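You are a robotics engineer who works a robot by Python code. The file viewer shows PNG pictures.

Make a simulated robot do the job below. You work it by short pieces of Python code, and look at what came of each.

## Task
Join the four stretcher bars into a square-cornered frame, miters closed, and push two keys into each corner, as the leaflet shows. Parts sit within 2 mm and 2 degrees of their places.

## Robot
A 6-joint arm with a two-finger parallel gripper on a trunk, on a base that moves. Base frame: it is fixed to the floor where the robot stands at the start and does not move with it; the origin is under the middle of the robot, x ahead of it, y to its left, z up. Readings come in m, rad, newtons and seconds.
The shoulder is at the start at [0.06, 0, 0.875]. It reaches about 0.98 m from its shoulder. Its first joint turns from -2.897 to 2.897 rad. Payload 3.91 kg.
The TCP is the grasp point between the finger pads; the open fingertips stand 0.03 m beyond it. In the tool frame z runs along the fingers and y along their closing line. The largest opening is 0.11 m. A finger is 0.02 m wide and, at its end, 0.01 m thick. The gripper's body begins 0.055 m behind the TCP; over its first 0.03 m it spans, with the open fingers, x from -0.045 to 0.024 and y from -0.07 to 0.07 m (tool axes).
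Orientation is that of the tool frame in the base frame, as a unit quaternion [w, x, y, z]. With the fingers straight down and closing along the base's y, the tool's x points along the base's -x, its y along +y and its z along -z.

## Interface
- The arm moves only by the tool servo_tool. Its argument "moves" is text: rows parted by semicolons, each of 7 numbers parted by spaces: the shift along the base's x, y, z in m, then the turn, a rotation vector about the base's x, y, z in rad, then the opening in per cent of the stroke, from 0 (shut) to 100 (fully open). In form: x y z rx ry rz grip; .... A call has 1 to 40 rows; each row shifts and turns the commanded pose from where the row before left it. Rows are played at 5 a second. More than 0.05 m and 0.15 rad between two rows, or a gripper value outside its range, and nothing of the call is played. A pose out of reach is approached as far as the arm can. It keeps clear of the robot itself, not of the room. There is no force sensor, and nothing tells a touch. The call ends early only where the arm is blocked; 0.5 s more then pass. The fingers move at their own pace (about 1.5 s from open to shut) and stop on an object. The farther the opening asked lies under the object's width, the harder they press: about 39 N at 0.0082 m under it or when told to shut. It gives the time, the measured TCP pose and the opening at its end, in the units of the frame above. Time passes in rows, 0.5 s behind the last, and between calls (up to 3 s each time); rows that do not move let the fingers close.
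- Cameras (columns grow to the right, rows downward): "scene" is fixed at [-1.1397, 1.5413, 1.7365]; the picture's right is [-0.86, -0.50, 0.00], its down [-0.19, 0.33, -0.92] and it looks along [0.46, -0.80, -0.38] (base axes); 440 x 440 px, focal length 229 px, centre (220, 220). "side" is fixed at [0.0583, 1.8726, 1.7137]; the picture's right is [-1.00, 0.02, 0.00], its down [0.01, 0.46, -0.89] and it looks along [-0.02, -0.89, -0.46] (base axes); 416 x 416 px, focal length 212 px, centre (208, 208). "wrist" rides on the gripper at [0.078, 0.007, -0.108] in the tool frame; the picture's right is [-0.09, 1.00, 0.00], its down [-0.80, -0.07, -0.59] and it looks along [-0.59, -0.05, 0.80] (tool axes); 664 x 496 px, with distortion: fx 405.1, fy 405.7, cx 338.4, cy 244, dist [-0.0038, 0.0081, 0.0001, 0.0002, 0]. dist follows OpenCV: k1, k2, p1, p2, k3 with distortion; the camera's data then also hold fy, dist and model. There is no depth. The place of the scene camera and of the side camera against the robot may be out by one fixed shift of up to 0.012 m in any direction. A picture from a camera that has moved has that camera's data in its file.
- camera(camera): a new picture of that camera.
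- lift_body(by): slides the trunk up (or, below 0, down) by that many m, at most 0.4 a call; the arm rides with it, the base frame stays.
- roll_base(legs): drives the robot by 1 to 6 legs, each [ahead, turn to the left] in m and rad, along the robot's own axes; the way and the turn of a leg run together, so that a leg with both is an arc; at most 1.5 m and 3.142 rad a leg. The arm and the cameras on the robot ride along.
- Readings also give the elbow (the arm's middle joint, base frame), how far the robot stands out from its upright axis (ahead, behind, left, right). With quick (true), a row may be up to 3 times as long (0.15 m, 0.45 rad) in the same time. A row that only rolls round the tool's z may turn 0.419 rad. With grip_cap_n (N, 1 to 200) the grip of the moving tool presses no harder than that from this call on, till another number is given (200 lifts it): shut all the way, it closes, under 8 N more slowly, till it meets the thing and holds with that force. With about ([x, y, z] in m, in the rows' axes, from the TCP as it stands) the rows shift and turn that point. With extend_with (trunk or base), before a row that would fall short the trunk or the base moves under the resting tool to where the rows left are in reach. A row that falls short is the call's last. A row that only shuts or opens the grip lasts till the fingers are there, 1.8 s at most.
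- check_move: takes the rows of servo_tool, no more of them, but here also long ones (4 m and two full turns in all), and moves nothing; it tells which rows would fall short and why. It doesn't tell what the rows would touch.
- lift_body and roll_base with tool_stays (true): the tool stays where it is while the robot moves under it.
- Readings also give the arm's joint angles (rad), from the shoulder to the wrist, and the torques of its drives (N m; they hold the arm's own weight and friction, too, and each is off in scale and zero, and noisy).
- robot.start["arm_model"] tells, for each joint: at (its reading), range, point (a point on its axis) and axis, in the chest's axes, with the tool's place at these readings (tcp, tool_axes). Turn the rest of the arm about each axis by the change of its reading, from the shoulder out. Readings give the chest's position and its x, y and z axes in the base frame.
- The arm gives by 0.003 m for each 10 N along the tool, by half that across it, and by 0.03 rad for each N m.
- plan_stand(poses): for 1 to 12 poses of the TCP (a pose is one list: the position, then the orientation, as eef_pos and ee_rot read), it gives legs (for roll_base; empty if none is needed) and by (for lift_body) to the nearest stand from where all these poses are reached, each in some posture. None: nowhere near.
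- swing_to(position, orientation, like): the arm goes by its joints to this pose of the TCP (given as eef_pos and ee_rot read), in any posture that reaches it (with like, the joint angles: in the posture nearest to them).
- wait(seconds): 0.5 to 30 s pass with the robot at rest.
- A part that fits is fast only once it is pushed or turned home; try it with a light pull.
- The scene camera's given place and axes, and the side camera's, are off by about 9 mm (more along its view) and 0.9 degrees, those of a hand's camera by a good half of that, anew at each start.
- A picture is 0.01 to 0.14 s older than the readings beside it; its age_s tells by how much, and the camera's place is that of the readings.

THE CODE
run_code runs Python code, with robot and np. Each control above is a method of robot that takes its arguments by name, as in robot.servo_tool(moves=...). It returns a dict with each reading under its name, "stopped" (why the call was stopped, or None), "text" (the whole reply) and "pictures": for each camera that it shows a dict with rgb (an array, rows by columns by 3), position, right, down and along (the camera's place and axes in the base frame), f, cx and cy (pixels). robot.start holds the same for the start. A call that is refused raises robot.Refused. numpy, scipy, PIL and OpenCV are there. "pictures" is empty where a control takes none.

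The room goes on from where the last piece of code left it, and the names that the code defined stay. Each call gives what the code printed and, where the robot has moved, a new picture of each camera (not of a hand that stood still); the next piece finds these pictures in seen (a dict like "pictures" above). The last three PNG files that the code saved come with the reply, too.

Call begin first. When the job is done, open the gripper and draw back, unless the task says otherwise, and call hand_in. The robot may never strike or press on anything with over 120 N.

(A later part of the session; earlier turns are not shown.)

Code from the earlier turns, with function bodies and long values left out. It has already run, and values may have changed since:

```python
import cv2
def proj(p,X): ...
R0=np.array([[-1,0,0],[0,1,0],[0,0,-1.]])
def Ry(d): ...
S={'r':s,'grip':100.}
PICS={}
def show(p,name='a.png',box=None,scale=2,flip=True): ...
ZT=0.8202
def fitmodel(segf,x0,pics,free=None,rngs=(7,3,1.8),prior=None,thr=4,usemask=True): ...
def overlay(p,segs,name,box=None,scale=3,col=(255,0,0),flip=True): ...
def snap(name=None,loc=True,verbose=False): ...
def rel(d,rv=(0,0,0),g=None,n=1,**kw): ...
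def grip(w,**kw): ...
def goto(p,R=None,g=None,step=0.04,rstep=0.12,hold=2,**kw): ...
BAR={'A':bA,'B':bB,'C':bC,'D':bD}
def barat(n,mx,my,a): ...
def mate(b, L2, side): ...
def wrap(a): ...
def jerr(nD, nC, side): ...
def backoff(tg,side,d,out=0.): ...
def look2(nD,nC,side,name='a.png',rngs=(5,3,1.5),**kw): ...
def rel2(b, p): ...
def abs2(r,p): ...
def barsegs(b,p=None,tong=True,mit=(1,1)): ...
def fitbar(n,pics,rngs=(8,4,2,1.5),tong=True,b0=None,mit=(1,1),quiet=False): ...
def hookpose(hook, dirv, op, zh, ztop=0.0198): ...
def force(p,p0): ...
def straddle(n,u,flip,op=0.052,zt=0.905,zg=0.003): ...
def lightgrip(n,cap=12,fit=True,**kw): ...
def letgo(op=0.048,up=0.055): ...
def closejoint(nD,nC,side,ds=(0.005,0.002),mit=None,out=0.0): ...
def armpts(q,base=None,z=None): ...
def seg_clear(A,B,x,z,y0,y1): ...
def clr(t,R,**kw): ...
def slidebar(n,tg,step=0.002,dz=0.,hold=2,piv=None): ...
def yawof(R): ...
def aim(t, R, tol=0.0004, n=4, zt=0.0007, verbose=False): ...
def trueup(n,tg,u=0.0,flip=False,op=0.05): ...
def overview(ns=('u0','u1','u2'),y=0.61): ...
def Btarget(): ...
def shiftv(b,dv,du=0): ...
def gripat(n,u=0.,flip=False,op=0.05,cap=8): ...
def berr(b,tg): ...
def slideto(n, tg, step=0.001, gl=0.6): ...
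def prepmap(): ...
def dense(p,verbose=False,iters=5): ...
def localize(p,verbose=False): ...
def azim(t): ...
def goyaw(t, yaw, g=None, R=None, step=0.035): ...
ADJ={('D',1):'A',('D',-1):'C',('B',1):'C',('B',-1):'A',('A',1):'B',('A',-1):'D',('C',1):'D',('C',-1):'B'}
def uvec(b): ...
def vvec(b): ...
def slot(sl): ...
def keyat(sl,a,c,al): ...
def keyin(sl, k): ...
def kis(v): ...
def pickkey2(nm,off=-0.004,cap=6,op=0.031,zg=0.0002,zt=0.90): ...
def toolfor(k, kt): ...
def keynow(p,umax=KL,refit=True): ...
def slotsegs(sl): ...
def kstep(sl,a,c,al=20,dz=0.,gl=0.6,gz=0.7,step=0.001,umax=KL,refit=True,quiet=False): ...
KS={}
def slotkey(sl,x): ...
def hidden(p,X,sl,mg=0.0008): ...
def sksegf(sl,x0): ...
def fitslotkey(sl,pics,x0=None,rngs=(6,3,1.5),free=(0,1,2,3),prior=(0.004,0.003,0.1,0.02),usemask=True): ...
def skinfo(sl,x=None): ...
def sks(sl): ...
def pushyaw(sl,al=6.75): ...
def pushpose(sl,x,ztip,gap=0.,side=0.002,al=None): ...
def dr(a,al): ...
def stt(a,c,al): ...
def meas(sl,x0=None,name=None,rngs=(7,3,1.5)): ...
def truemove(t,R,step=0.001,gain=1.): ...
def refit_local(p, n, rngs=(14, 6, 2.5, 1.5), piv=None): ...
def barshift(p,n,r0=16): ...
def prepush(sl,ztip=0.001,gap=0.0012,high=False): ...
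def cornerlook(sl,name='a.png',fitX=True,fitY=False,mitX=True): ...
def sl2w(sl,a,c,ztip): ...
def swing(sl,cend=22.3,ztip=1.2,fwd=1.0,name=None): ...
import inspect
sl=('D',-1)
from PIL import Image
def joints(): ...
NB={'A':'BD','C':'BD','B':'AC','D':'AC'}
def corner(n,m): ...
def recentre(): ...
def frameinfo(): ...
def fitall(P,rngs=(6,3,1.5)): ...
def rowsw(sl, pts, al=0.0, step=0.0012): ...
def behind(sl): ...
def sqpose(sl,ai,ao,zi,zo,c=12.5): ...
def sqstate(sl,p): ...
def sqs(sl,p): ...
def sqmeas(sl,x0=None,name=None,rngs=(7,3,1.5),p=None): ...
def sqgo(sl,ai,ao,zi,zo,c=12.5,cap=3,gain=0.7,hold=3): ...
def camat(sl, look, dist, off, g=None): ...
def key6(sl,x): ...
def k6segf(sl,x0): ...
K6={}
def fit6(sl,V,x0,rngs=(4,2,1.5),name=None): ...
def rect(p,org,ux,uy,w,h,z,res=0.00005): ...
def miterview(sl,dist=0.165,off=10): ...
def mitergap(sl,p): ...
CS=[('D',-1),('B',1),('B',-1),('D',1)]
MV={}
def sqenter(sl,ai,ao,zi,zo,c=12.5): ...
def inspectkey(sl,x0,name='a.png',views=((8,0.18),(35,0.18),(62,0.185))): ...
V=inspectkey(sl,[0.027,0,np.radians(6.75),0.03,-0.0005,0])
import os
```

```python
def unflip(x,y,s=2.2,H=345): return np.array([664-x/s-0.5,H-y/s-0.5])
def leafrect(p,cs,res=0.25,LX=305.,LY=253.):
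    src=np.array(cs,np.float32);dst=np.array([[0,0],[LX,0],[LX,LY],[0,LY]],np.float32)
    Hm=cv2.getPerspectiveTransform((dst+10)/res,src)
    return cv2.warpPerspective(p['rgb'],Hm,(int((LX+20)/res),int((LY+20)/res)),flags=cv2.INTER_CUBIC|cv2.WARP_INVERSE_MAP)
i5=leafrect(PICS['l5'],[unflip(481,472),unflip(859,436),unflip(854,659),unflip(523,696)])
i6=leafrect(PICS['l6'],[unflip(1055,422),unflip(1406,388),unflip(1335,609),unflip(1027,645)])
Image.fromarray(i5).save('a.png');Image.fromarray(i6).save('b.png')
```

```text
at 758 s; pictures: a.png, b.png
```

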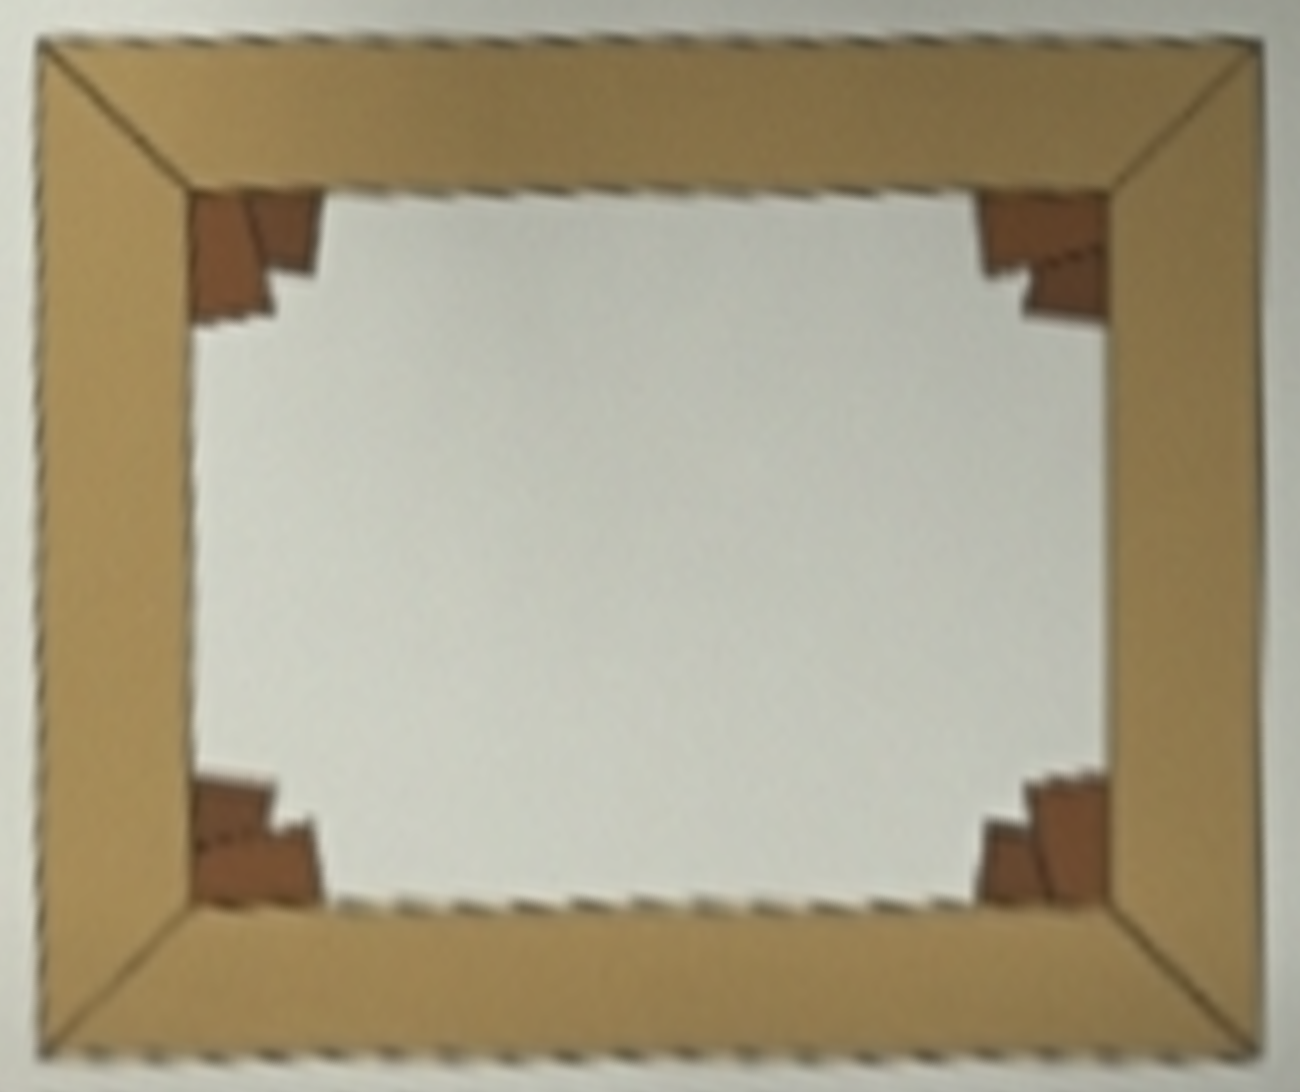

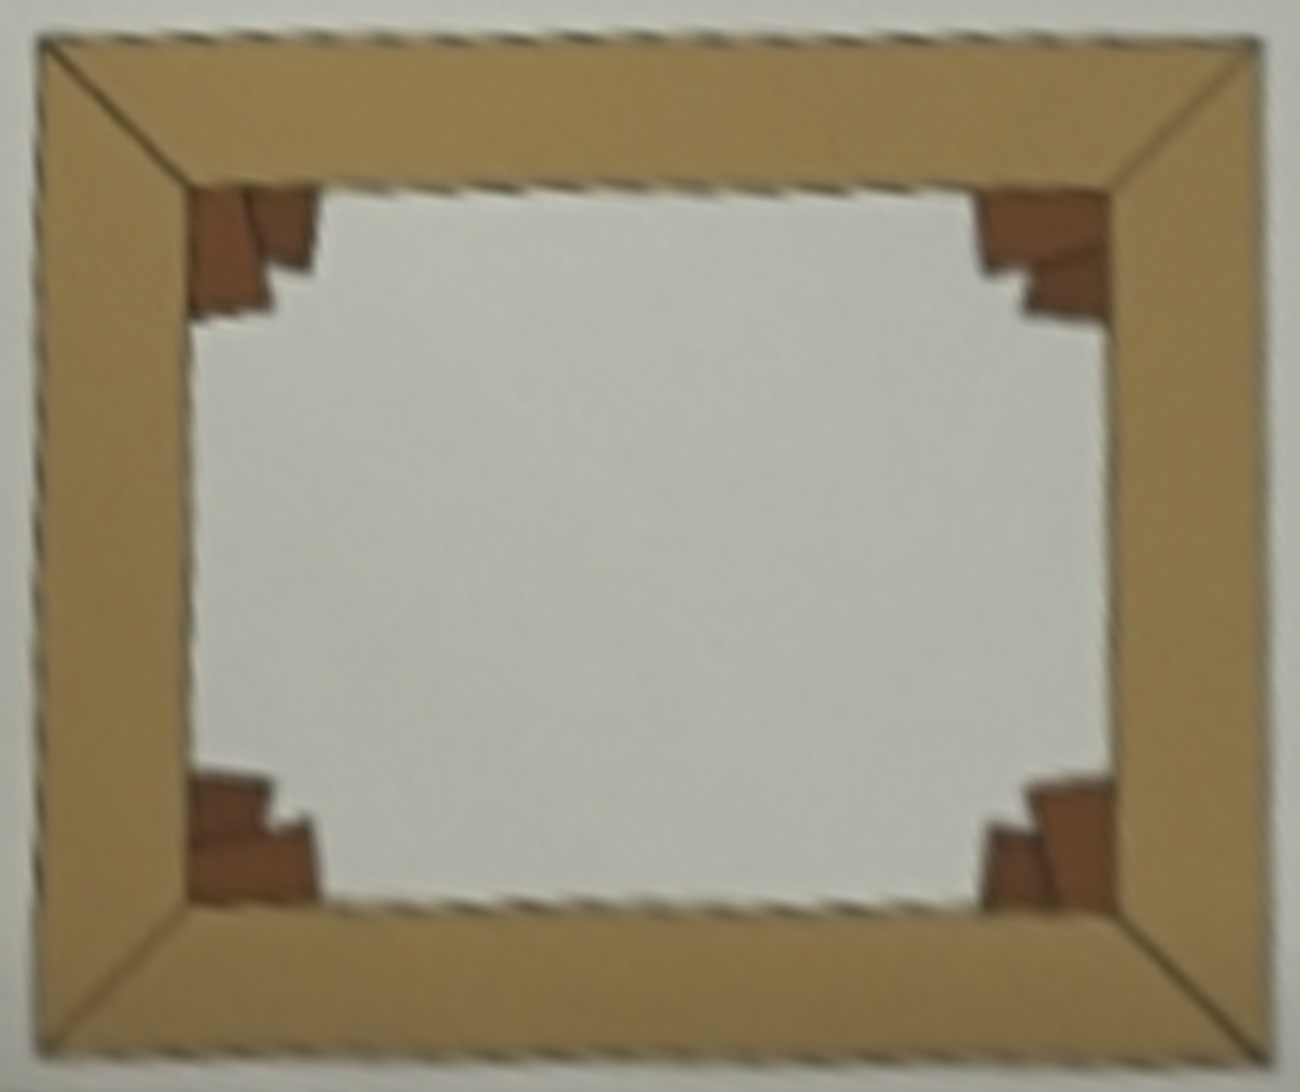

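```python
def edgeoff(p,A,B,nrm,rng=0.002):
    # offset (along nrm) of the strongest edge along the segment A-B at bar-top height
    d=(B-A)/np.linalg.norm(B-A);im=rect(p,(A+B)/2,nrm,d,2*rng,np.linalg.norm(B-A),ZT+0.0198).astype(float)
    pr=im.mean(0);g=np.linalg.norm(np.gradient(pr,axis=0),axis=1);i=g.argmax();w=(np.abs(np.arange(len(g))-i)<8)*np.clip(g-0.5*g.max(),0,None)
    return ((w*np.arange(len(g))).sum()/w.sum())*0.05-rng*1000
def cornergap(sl,p,verbose=True):
    O,e1,e2,zc=slot(sl);dg=(e1-e2)/np.sqrt(2);nn=(e1+e2)/np.sqrt(2)
    xi=edgeoff(p,O+0.004*e2,O+0.016*e2,e1);xo=edgeoff(p,O+0.038*e1-0.03*e2,O+0.038*e1+0.004*e2,e1)
    yi=edgeoff(p,O-0.004*e1,O-0.016*e1,-e2);yo=edgeoff(p,O-0.038*e2+0.03*e1,O-0.038*e2-0.004*e1,-e2)
    O2=O+(xo*e1-yo*e2)/1000;ms=[];gs=[]
    for f in(0.008,0.019,0.030):
        im=rect(p,O2+f*(e1-e2),nn,dg,0.012,0.012,ZT+0.0198).astype(float).mean(2)**2.2;pr=im.mean(0);n=len(pr);i0=40+pr[40:-40].argmin();x=np.arange(n)
        L=pr[max(0,i0-50):i0-32].mean();R_=pr[i0+32:i0+50].mean();base=np.interp(x,[i0-8,i0+8],[L,R_]);w=np.abs(x-i0)<32;dk=(1-pr/base)*w
        gs.append(dk.sum()*0.05);d2=np.clip(dk-0.3*dk.max(),0,None);ms.append((d2*x).sum()/d2.sum()*0.05-6)
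    m,g=np.mean(ms),np.mean(gs);out=np.array([np.sqrt(2)*(g/2-m),np.sqrt(2)*(m+g/2)])
    if verbose: print(sl,'X in/out %.2f %.2f  Y in/out %.2f %.2f'%(xi,xo,yi,yo),'line',np.round(ms,2),'gap',np.round(gs,2),'=> %s out by %.2f, %s out by %.2f'%(sl[0],out[0],ADJ[sl],out[1]))
    return out
for c_ in CS: cornergap(c_,MV[c_])
```

```text
('D', -1) X in/out -0.06 -0.18  Y in/out 0.51 0.46 line [0.75 0.76 0.73] gap [0.74 0.76 0.64] => D out by -0.55, C out by 1.56
('B', 1) X in/out 0.15 -0.16  Y in/out 0.26 0.02 line [0.53 0.47 0.5 ] gap [0.52 0.35 0.39] => B out by -0.41, C out by 1.00
('B', -1) X in/out -0.01 -0.11  Y in/out 0.17 -0.11 line [-0.1  -0.08 -0.01] gap [0.5  0.34 0.43] => B out by 0.38, A out by 0.22
('D', 1) X in/out 0.68 0.62  Y in/out 0.21 0.25 line [0.1  0.12 0.11] gap [0.63 0.66 0.61] => D out by 0.29, A out by 0.60
at 758 s; pictures: none, as the robot has not moved
```

```python
p=sqenter(sl,-2.5,41.0,2.0,2.0,c=30.5);print(sqs(sl,p),p['nm'])
x=KS[sl].copy();p=sqmeas(sl,x,'a.png',p=p,rngs=(2,1.5));KS[sl]=x
```

```text
inner a -2.4 c 30.0 z 2.1 | outer a 41.1 c 30.1 z 2.1 | op 43.5 42
inner a -2.4 c 30.0 z 2.1 | outer a 41.1 c 30.1 z 2.1 | op 43.5 | X 0.30 Y 0.44 
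     tip a 24.7 c -3.5 ang 13.7 droop 1.8 | near butt a -31.3 c 3.3 z 11.1 far a -26.3 c 23.7 10 0.37 | depth in bar 24.4
at 764 s; pictures: scene, wrist, side, a.png
```

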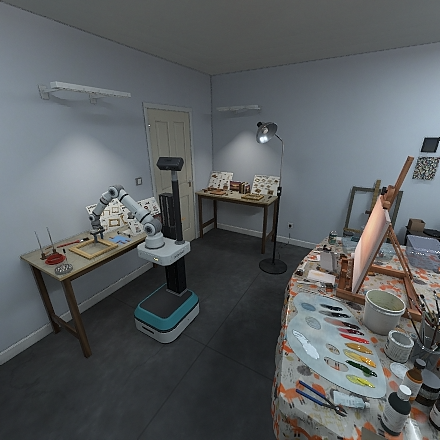

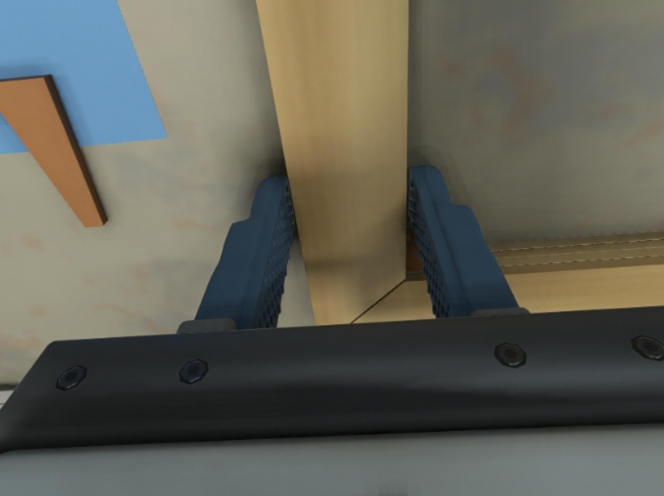

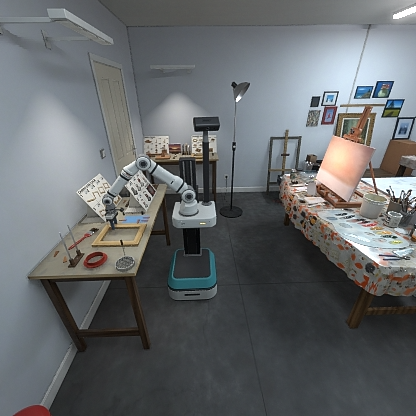

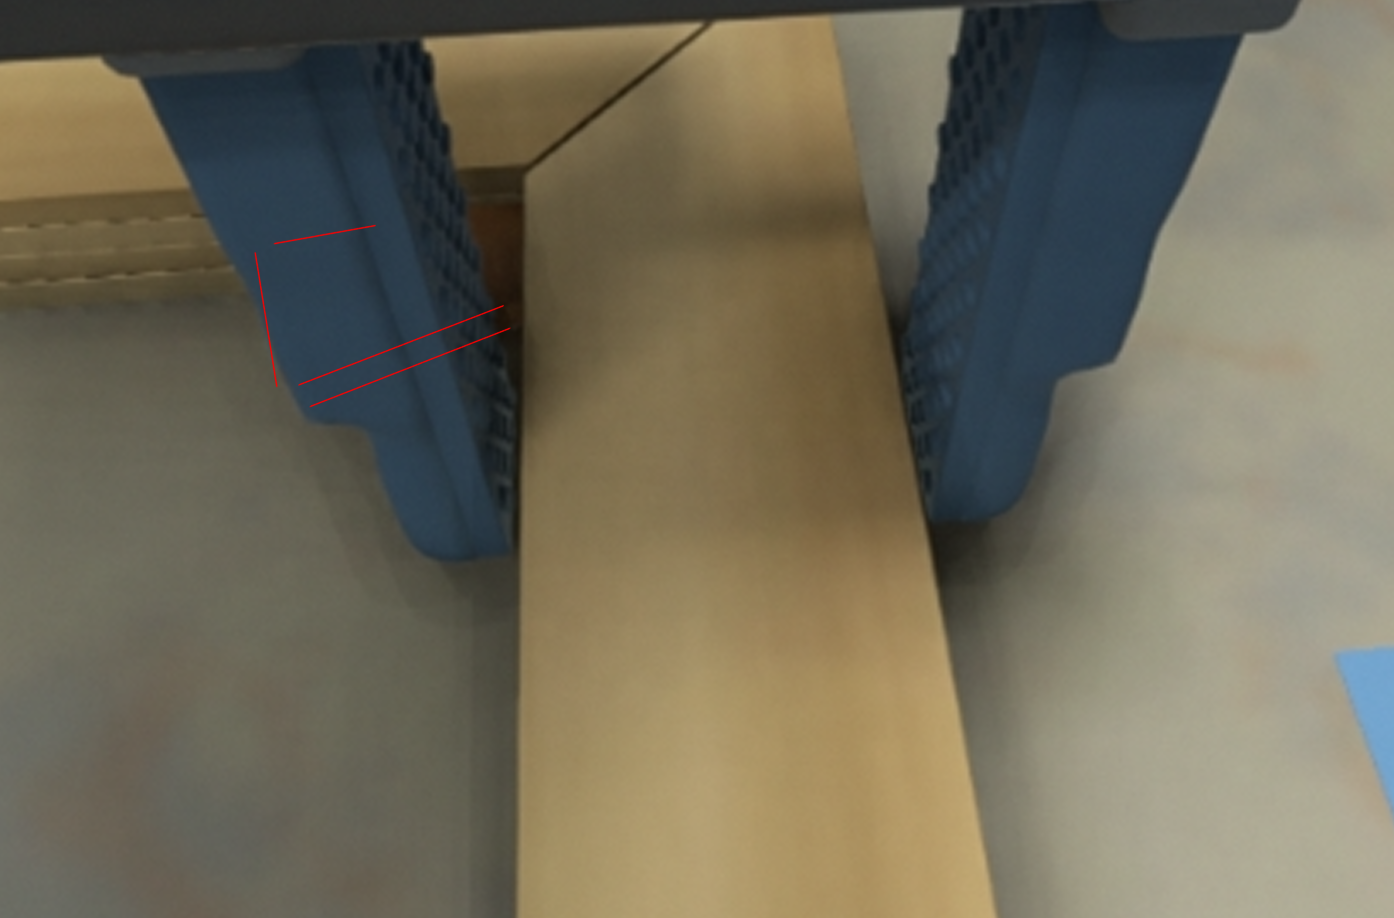

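```python
O,e1,e2,zc=slot(sl)
rel(np.r_[-e2*0.0015,0],n=2);p=snap();s_=sqstate(sl,p);print(sqs(sl,p))
if s_[1]>28.9: rel(np.r_[-e2*(s_[1]-28.4)/1000,0],n=1);p=snap();print(sqs(sl,p))
for w in(0.055,0.064):
    grip(w,grip_cap_n=3);p=snap();print(sqs(sl,p),barshift(p,'D'),barshift(p,'C'))
show(p,'a.png',box=(150,60,560,330),scale=3.4)
```

```text
inner a -2.4 c 29.6 z 2.9 | outer a 41.1 c 29.7 z 2.8 | op 43.5
inner a -1.6 c 28.1 z 2.1 | outer a 41.9 c 28.2 z 2.0 | op 43.5
inner a -7.0 c 28.0 z 2.7 | outer a 47.5 c 28.1 z 3.0 | op 54.5 0.32973930179315547 0.49003515587509905
inner a -11.5 c 28.0 z 2.5 | outer a 51.9 c 28.1 z 2.7 | op 63.4 0.2760210895176507 0.8986586376125482
at 766 s; pictures: scene, wrist, side, a.png
```

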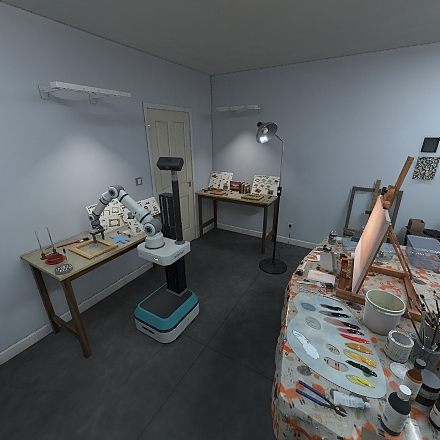

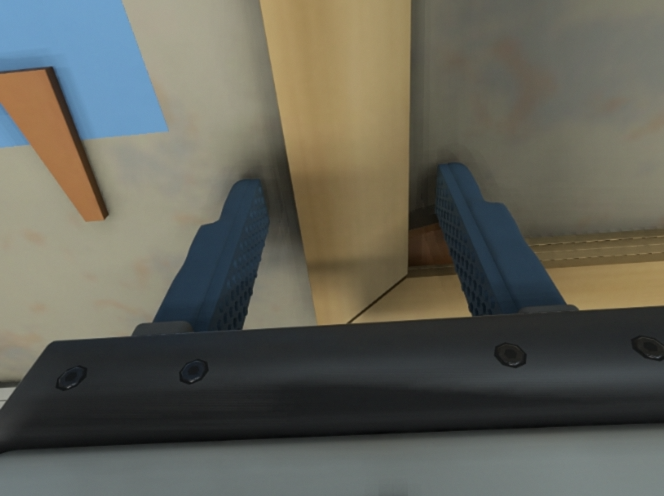

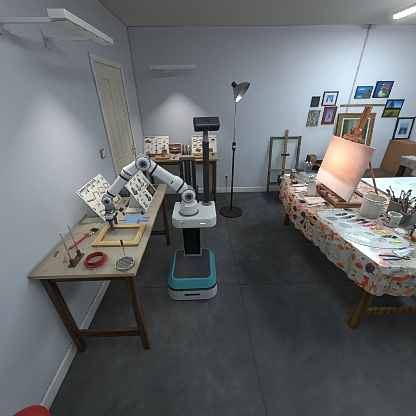

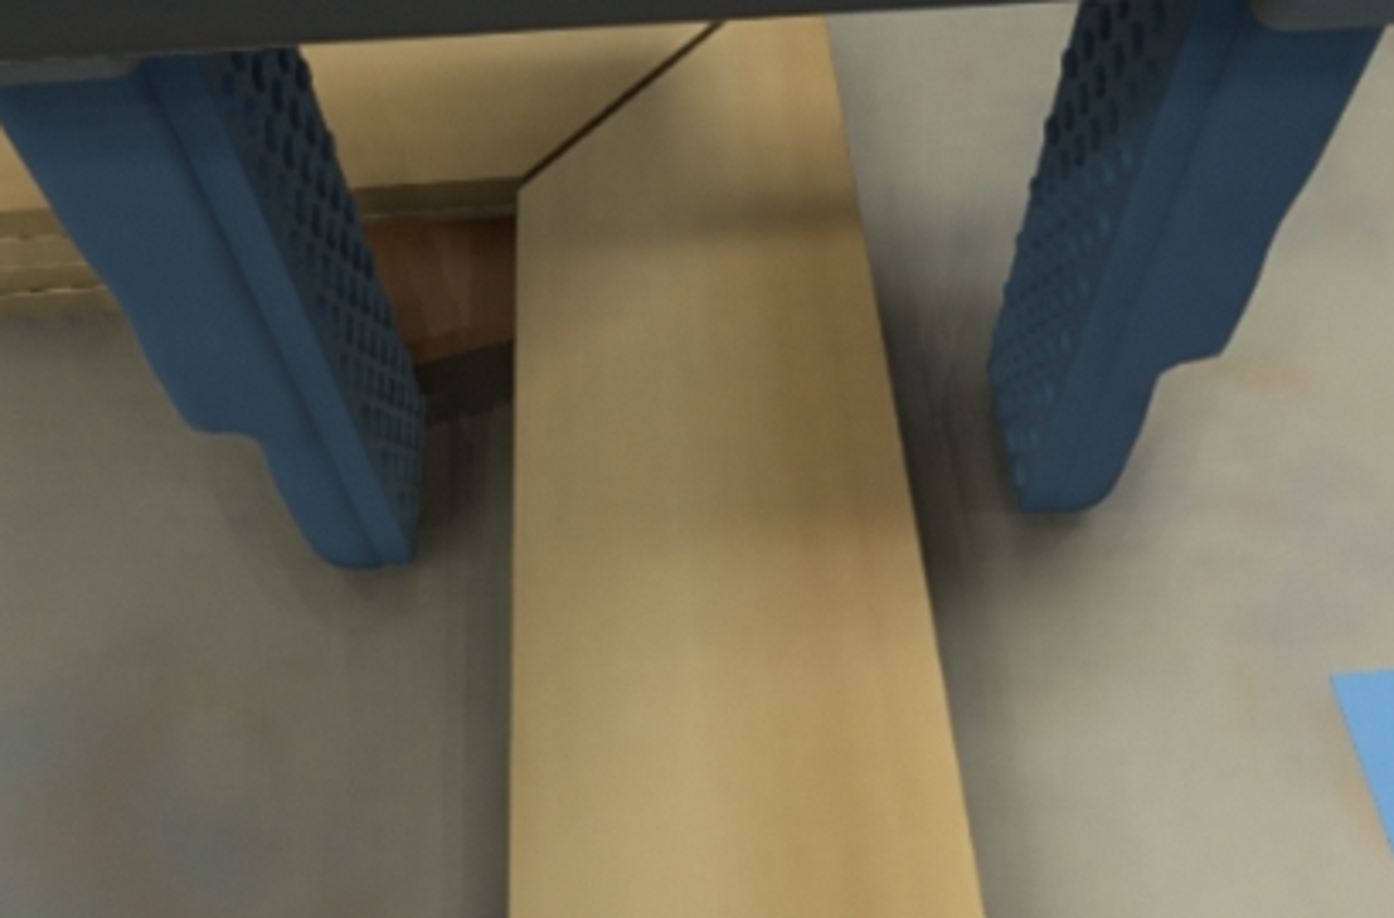

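```python
rel(np.r_[e2*0.003,0.001],n=2);rel((0,0,0.035),n=3);p=snap()
x=fit6(sl,[p],K6[sl],rngs=(6,3,1.5))
p=sqenter(sl,-100,-13.2,3.0,3.0,c=30.0);print(sqs(sl,p),p['nm'])
for it in range(3):
    s_=sqstate(sl,p)
    if s_[4]<28.3: break
    rel(np.r_[-e2*(s_[4]-27.8)/1000*0.9,0],n=2);p=snap();print(sqs(sl,p))
show(p,'a.png',box=(0,60,460,330),scale=3)
```

```text
('D', -1) tip a 24.99 c -0.78 ang 7.35 droop -2.34 dz -0.68 roll -2.57 | near butt a -31.40 c -0.22 38 0.09 sd [ 0.87  0.92 28.34 46.29  0.95 19.08]
inner a -100.1 c 29.5 z 3.8 | outer a -12.7 c 29.6 z 3.5 | op 87.4 38
inner a -99.6 c 28.1 z 3.3 | outer a -12.2 c 28.2 z 3.2 | op 87.4
at 773 s; pictures: scene, wrist, side, a.png
```

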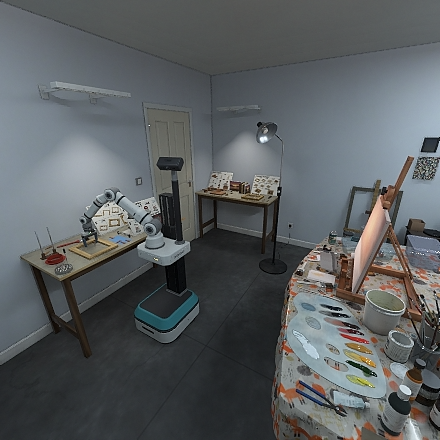

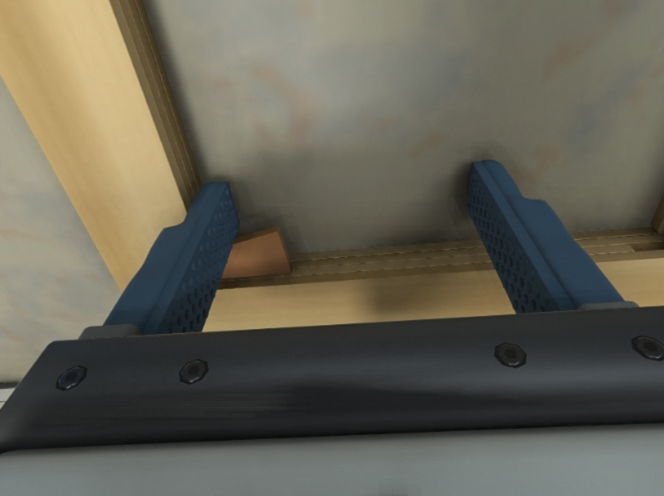

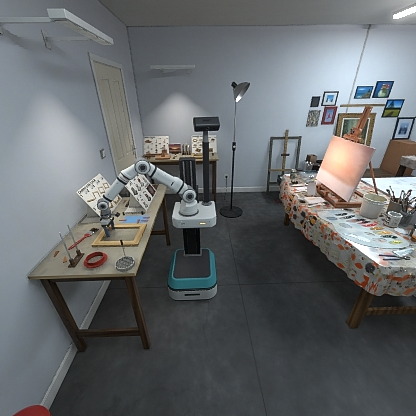

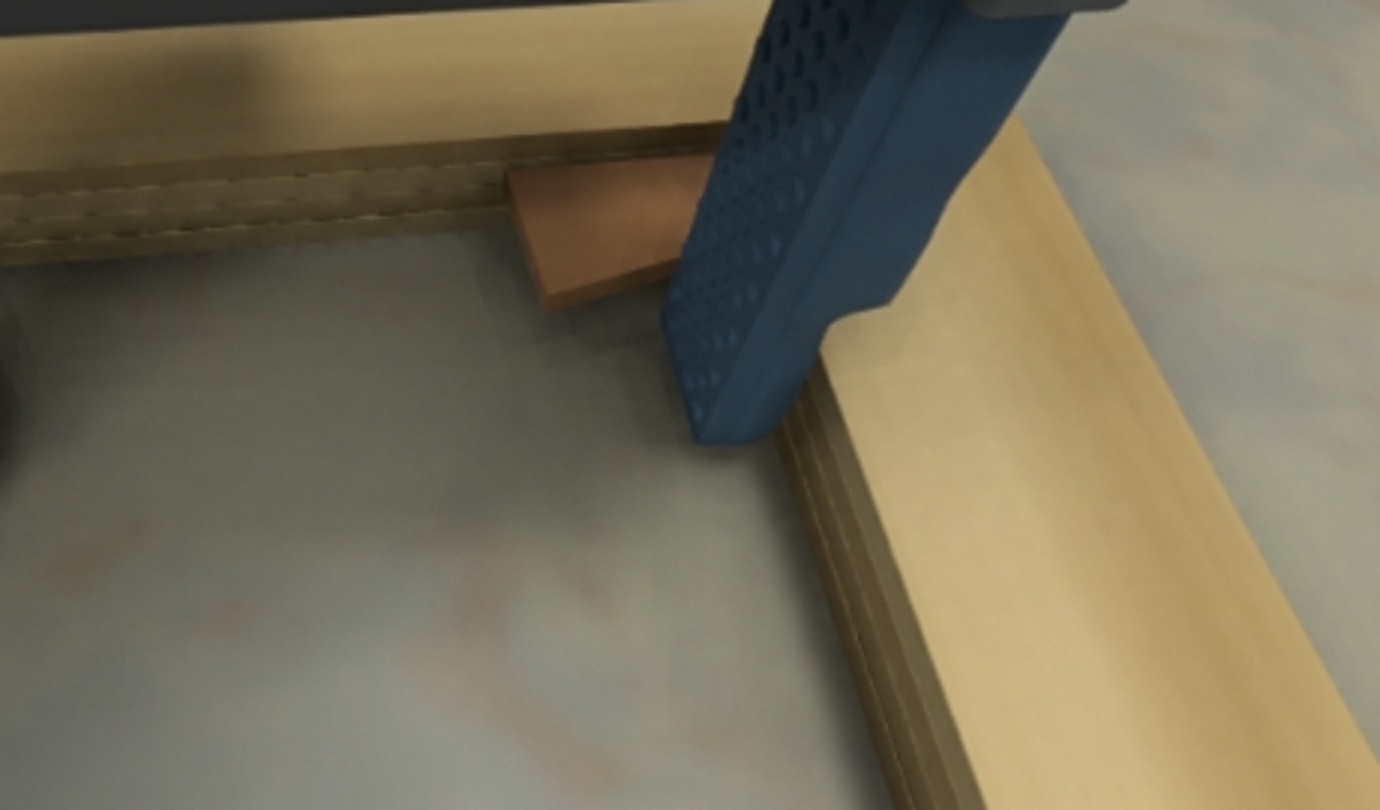

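```python
def fit3(sl,p,x0,rngs=(8,4,2,1.5),name=None):
    x=np.array(x0,float)
    for r_ in rngs: x,i=fitmodel(k6segf(sl,x),x,[p],free=[0,1,2],rngs=(r_,),prior=[0.006,0.001,0.03,0.06,0.001,0.03],usemask=True)
    K6[sl]=x;O,e1,e2,zc=slot(sl);top,bot=key6(sl,x);nb=(top[3]+bot[3])/2
    print('   key a %.2f c %.2f ang %.2f | near butt a %.2f c %.2f'%(x[0]*1e3,x[1]*1e3,np.degrees(x[2]),(nb[:2]-O)@e1*1e3,(nb[:2]-O)@e2*1e3),i['n'],i['med'])
    if name:
        u=proj(p,np.r_[O-0.015*e1+0.01*e2,ZT+0.012])[0];b=(max(0,int(u[0]-140)),max(0,int(u[1]-90)),int(u[0]+140),int(u[1]+90));overlay(p,k6segf(sl,x)(x,p),name,box=b,scale=4)
    return x
x=np.array([0.026,-0.0008,np.radians(6.9),0.032,-0.0006,0.01]);x=fit3(sl,p,x)
for w in(0.068,0.058):
    grip(w,grip_cap_n=2);rel((0,0,0),n=3);p=snap();print(sqs(sl,p),barshift(p,'D'),barshift(p,'C'))
    x[0]-=0.002;x=fit3(sl,p,x,rngs=(12,6,3,1.5),name='a.png')
```

```text
key a 24.97 c -0.80 ang 7.00 | near butt a -31.42 c -0.58 62 0.21
inner a -90.0 c 28.0 z 2.8 | outer a -22.5 c 28.1 z 2.7 | op 67.5 0.2892926661642919 1.377183093178933
   key a 23.25 c -2.15 ang 7.64 | near butt a -33.14 c -1.29 23 0.18
inner a -85.7 c 28.0 z 3.3 | outer a -27.0 c 28.0 z 3.2 | op 58.7 0.03061806511745781 2.2411100196449936
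   key a 24.16 c -1.17 ang 5.54 | near butt a -32.22 c -2.38 10 0.09
at 777 s; pictures: scene, wrist, side, a.png
```

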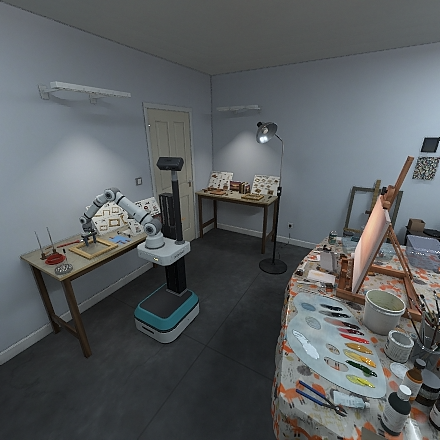

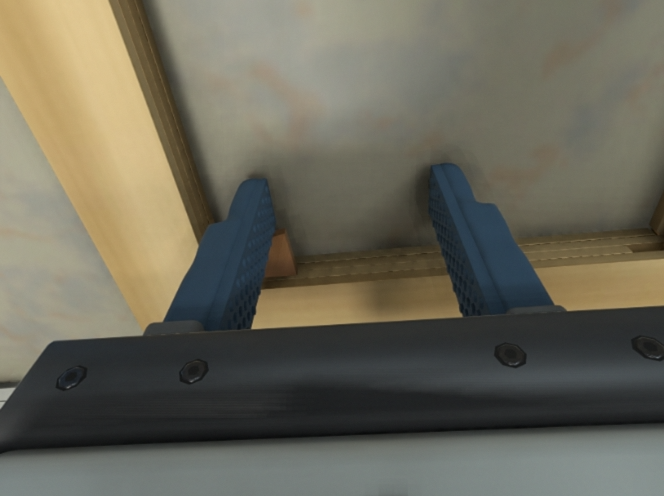

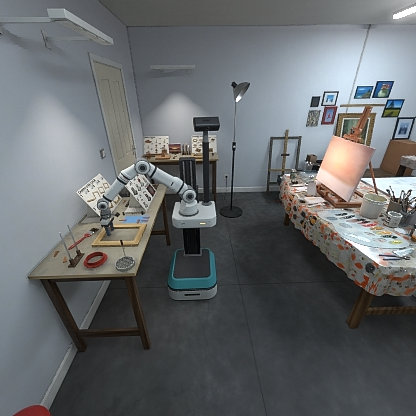

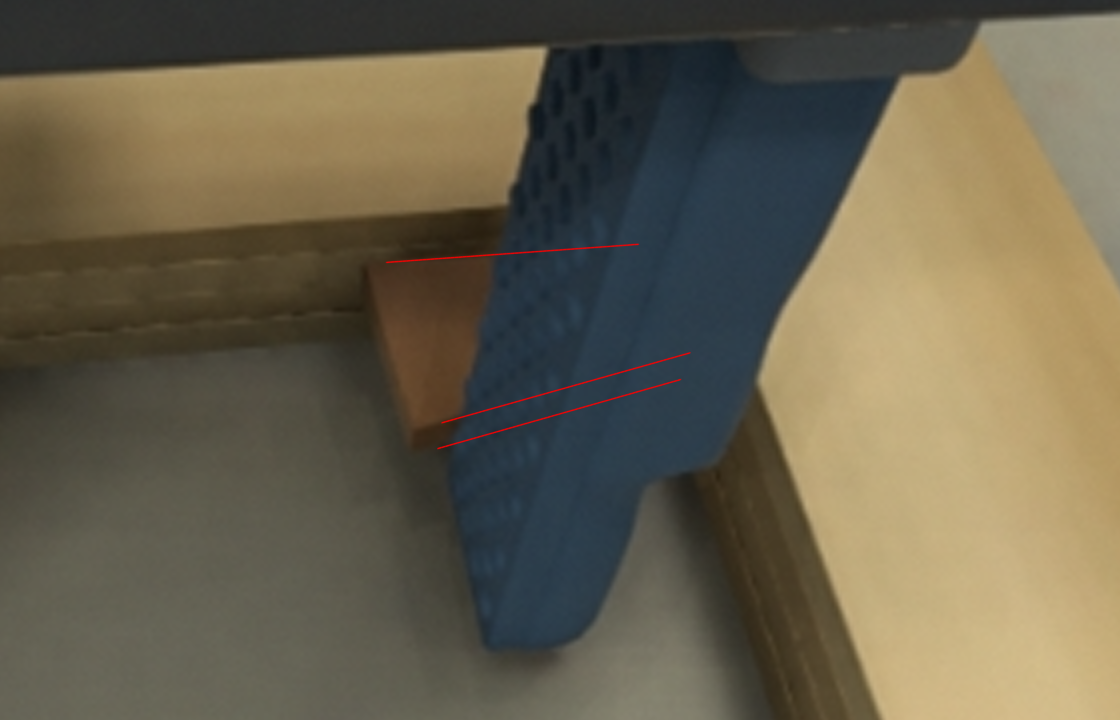

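```python
rel(np.r_[e2*0.004,0.001],n=2);rel((0,0,0.04),n=3)
def corners(which=CS,name=None,refit=True):
    out={};ims=[]
    for c_ in which: MV[c_]=miterview(c_)
    if refit:
        for c_ in which:
            p=MV[c_];O,e1,e2,zc=slot(c_)
            for n in(c_[0],ADJ[c_]):
                d=barshift(p,n,r0=14)/1000;b=BAR[n].copy();m=[k for k in NB[n] if k not in(c_[0],ADJ[c_])][0];far=corner(n,m);near=corner(n,[k for k in NB[n] if k!=m][0])
                L=np.linalg.norm(near-far);new=near+vvec(b)*d*L/(L+0.0);b[:2]=(new+far)/2;dd=(new-far)*np.sign((new-far)@uvec(b));b[2]+=wrap(np.arctan2(dd[1],dd[0])-b[2]);BAR[n]=b
        recentre()
    for c_ in which:
        p=MV[c_];O,e1,e2,zc=slot(c_);out[c_]=cornergap(c_,p);ims.append(rect(p,O+0.005*(e1-e2),e1,e2,0.075,0.075,ZT+0.0198,res=0.00011))
    if name: Image.fromarray(np.hstack(ims) if len(ims)<4 else np.vstack([np.hstack(ims[:2]),np.hstack(ims[2:])])).save(name)
    return out
g=corners(CS[:2],'a.png');frameinfo()
x=fit3(sl,MV[sl],np.array([0.0235,-0.0003,np.radians(6.9),0.032,-0.0006,0.01]))
```

```text
('D', -1) X in/out -0.14 0.01  Y in/out 0.25 0.14 line [1.5  1.99 1.65] gap [1.6  1.72 1.93] => D out by -1.18, C out by 3.66
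('B', 1) X in/out 0.38 -0.26  Y in/out 0.23 0.02 line [0.74 0.6  0.46] gap [0.85 0.6  0.45] => B out by -0.40, C out by 1.29
inner lengths {'A': np.float64(176.98), 'B': np.float64(229.78), 'C': np.float64(176.31), 'D': np.float64(232.23)} angle errors {'DC': np.float64(-0.91), 'DA': np.float64(-0.11), 'BC': np.float64(-1.08), 'BA': np.float64(-0.28)}
{'A': (array([543.1 , 611.55]), np.float64(89.66)), 'B': (array([658.51, 698.79]), np.float64(-0.62)), 'C': (array([774.1, 609.4]), np.float64(270.46)), 'D': (array([658.69, 522.15]), np.float64(179.55))}
   key a 33.68 c 1.06 ang 3.46 | near butt a -22.62 c -2.20 11 0.02
at 787 s; pictures: scene, wrist, side, a.png
```

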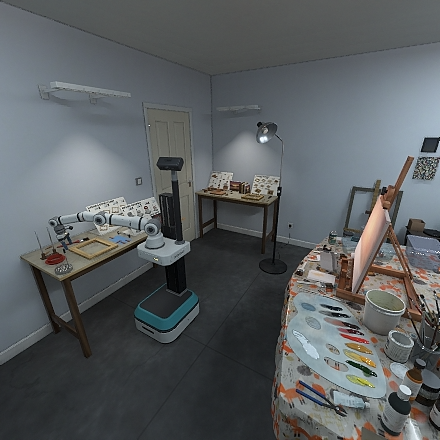

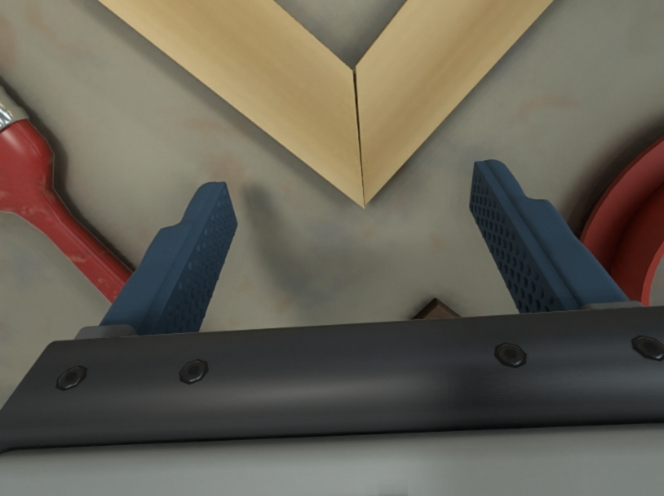

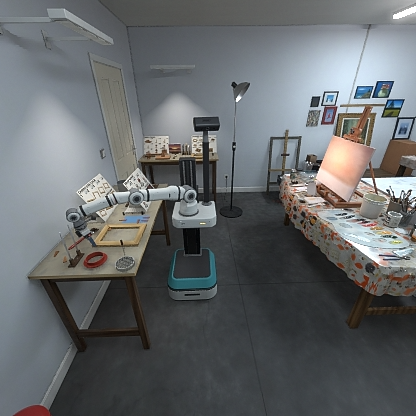

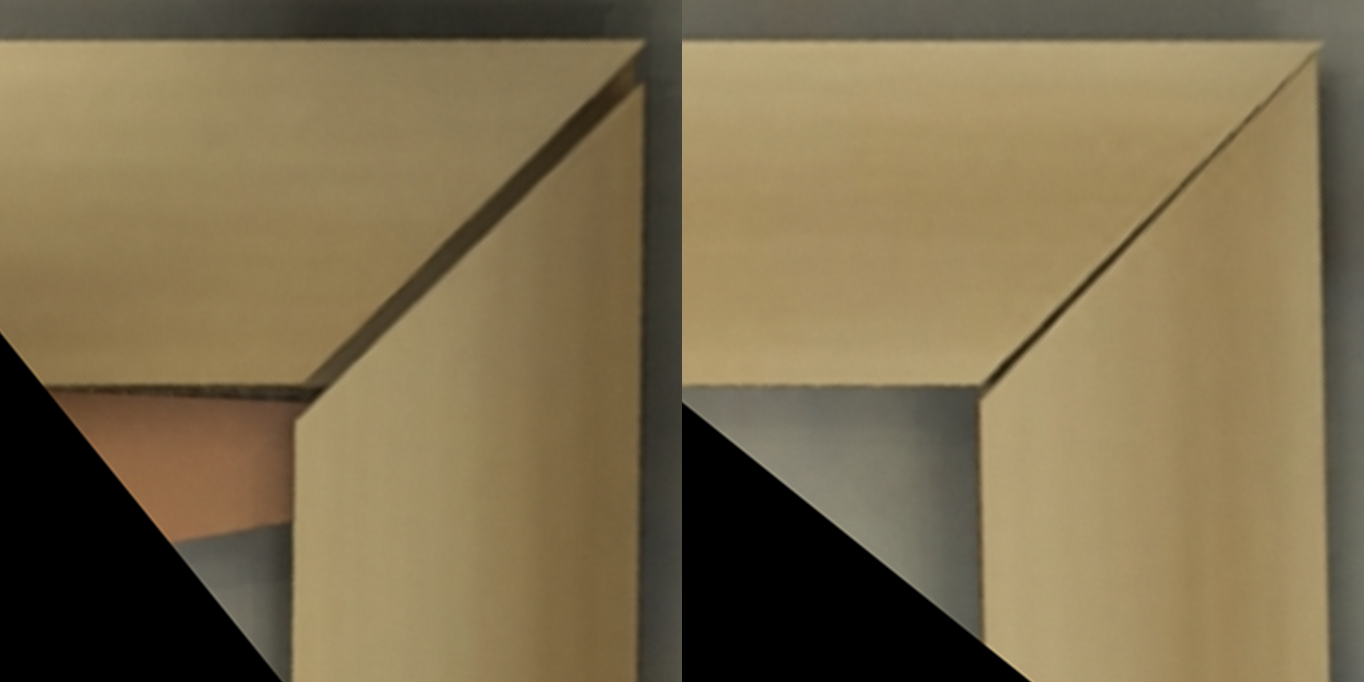

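```python
print(S['cp'],S['cR'][:,2]);t0=S['cp'].copy();R_=S['cR'].copy()
for z in(0.98,1.02,1.06):
    q=R_.T@(np.array([0.85,0.82,z])-t0);print('rod in tool axes',q.round(3))
rel((-0.06,-0.06,0.0),n=3)
goto([0.70,0.78,1.06],Ry(-12)@R0,g=100);p=snap('rods1');show(p,'a.png');show(PICS['v0'],'b.png')
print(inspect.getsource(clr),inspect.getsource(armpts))
```

```text
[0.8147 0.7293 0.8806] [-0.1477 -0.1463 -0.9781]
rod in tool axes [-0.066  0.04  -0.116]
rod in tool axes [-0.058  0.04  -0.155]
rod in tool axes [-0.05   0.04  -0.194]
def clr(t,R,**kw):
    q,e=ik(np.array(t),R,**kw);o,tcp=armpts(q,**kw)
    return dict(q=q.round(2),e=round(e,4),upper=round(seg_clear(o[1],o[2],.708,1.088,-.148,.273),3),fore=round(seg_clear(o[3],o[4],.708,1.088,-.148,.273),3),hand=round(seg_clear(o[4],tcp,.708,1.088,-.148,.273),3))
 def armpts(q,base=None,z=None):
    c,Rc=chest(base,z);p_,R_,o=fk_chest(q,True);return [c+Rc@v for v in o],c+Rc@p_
at 790 s; pictures: scene, wrist, side, a.png, b.png
```

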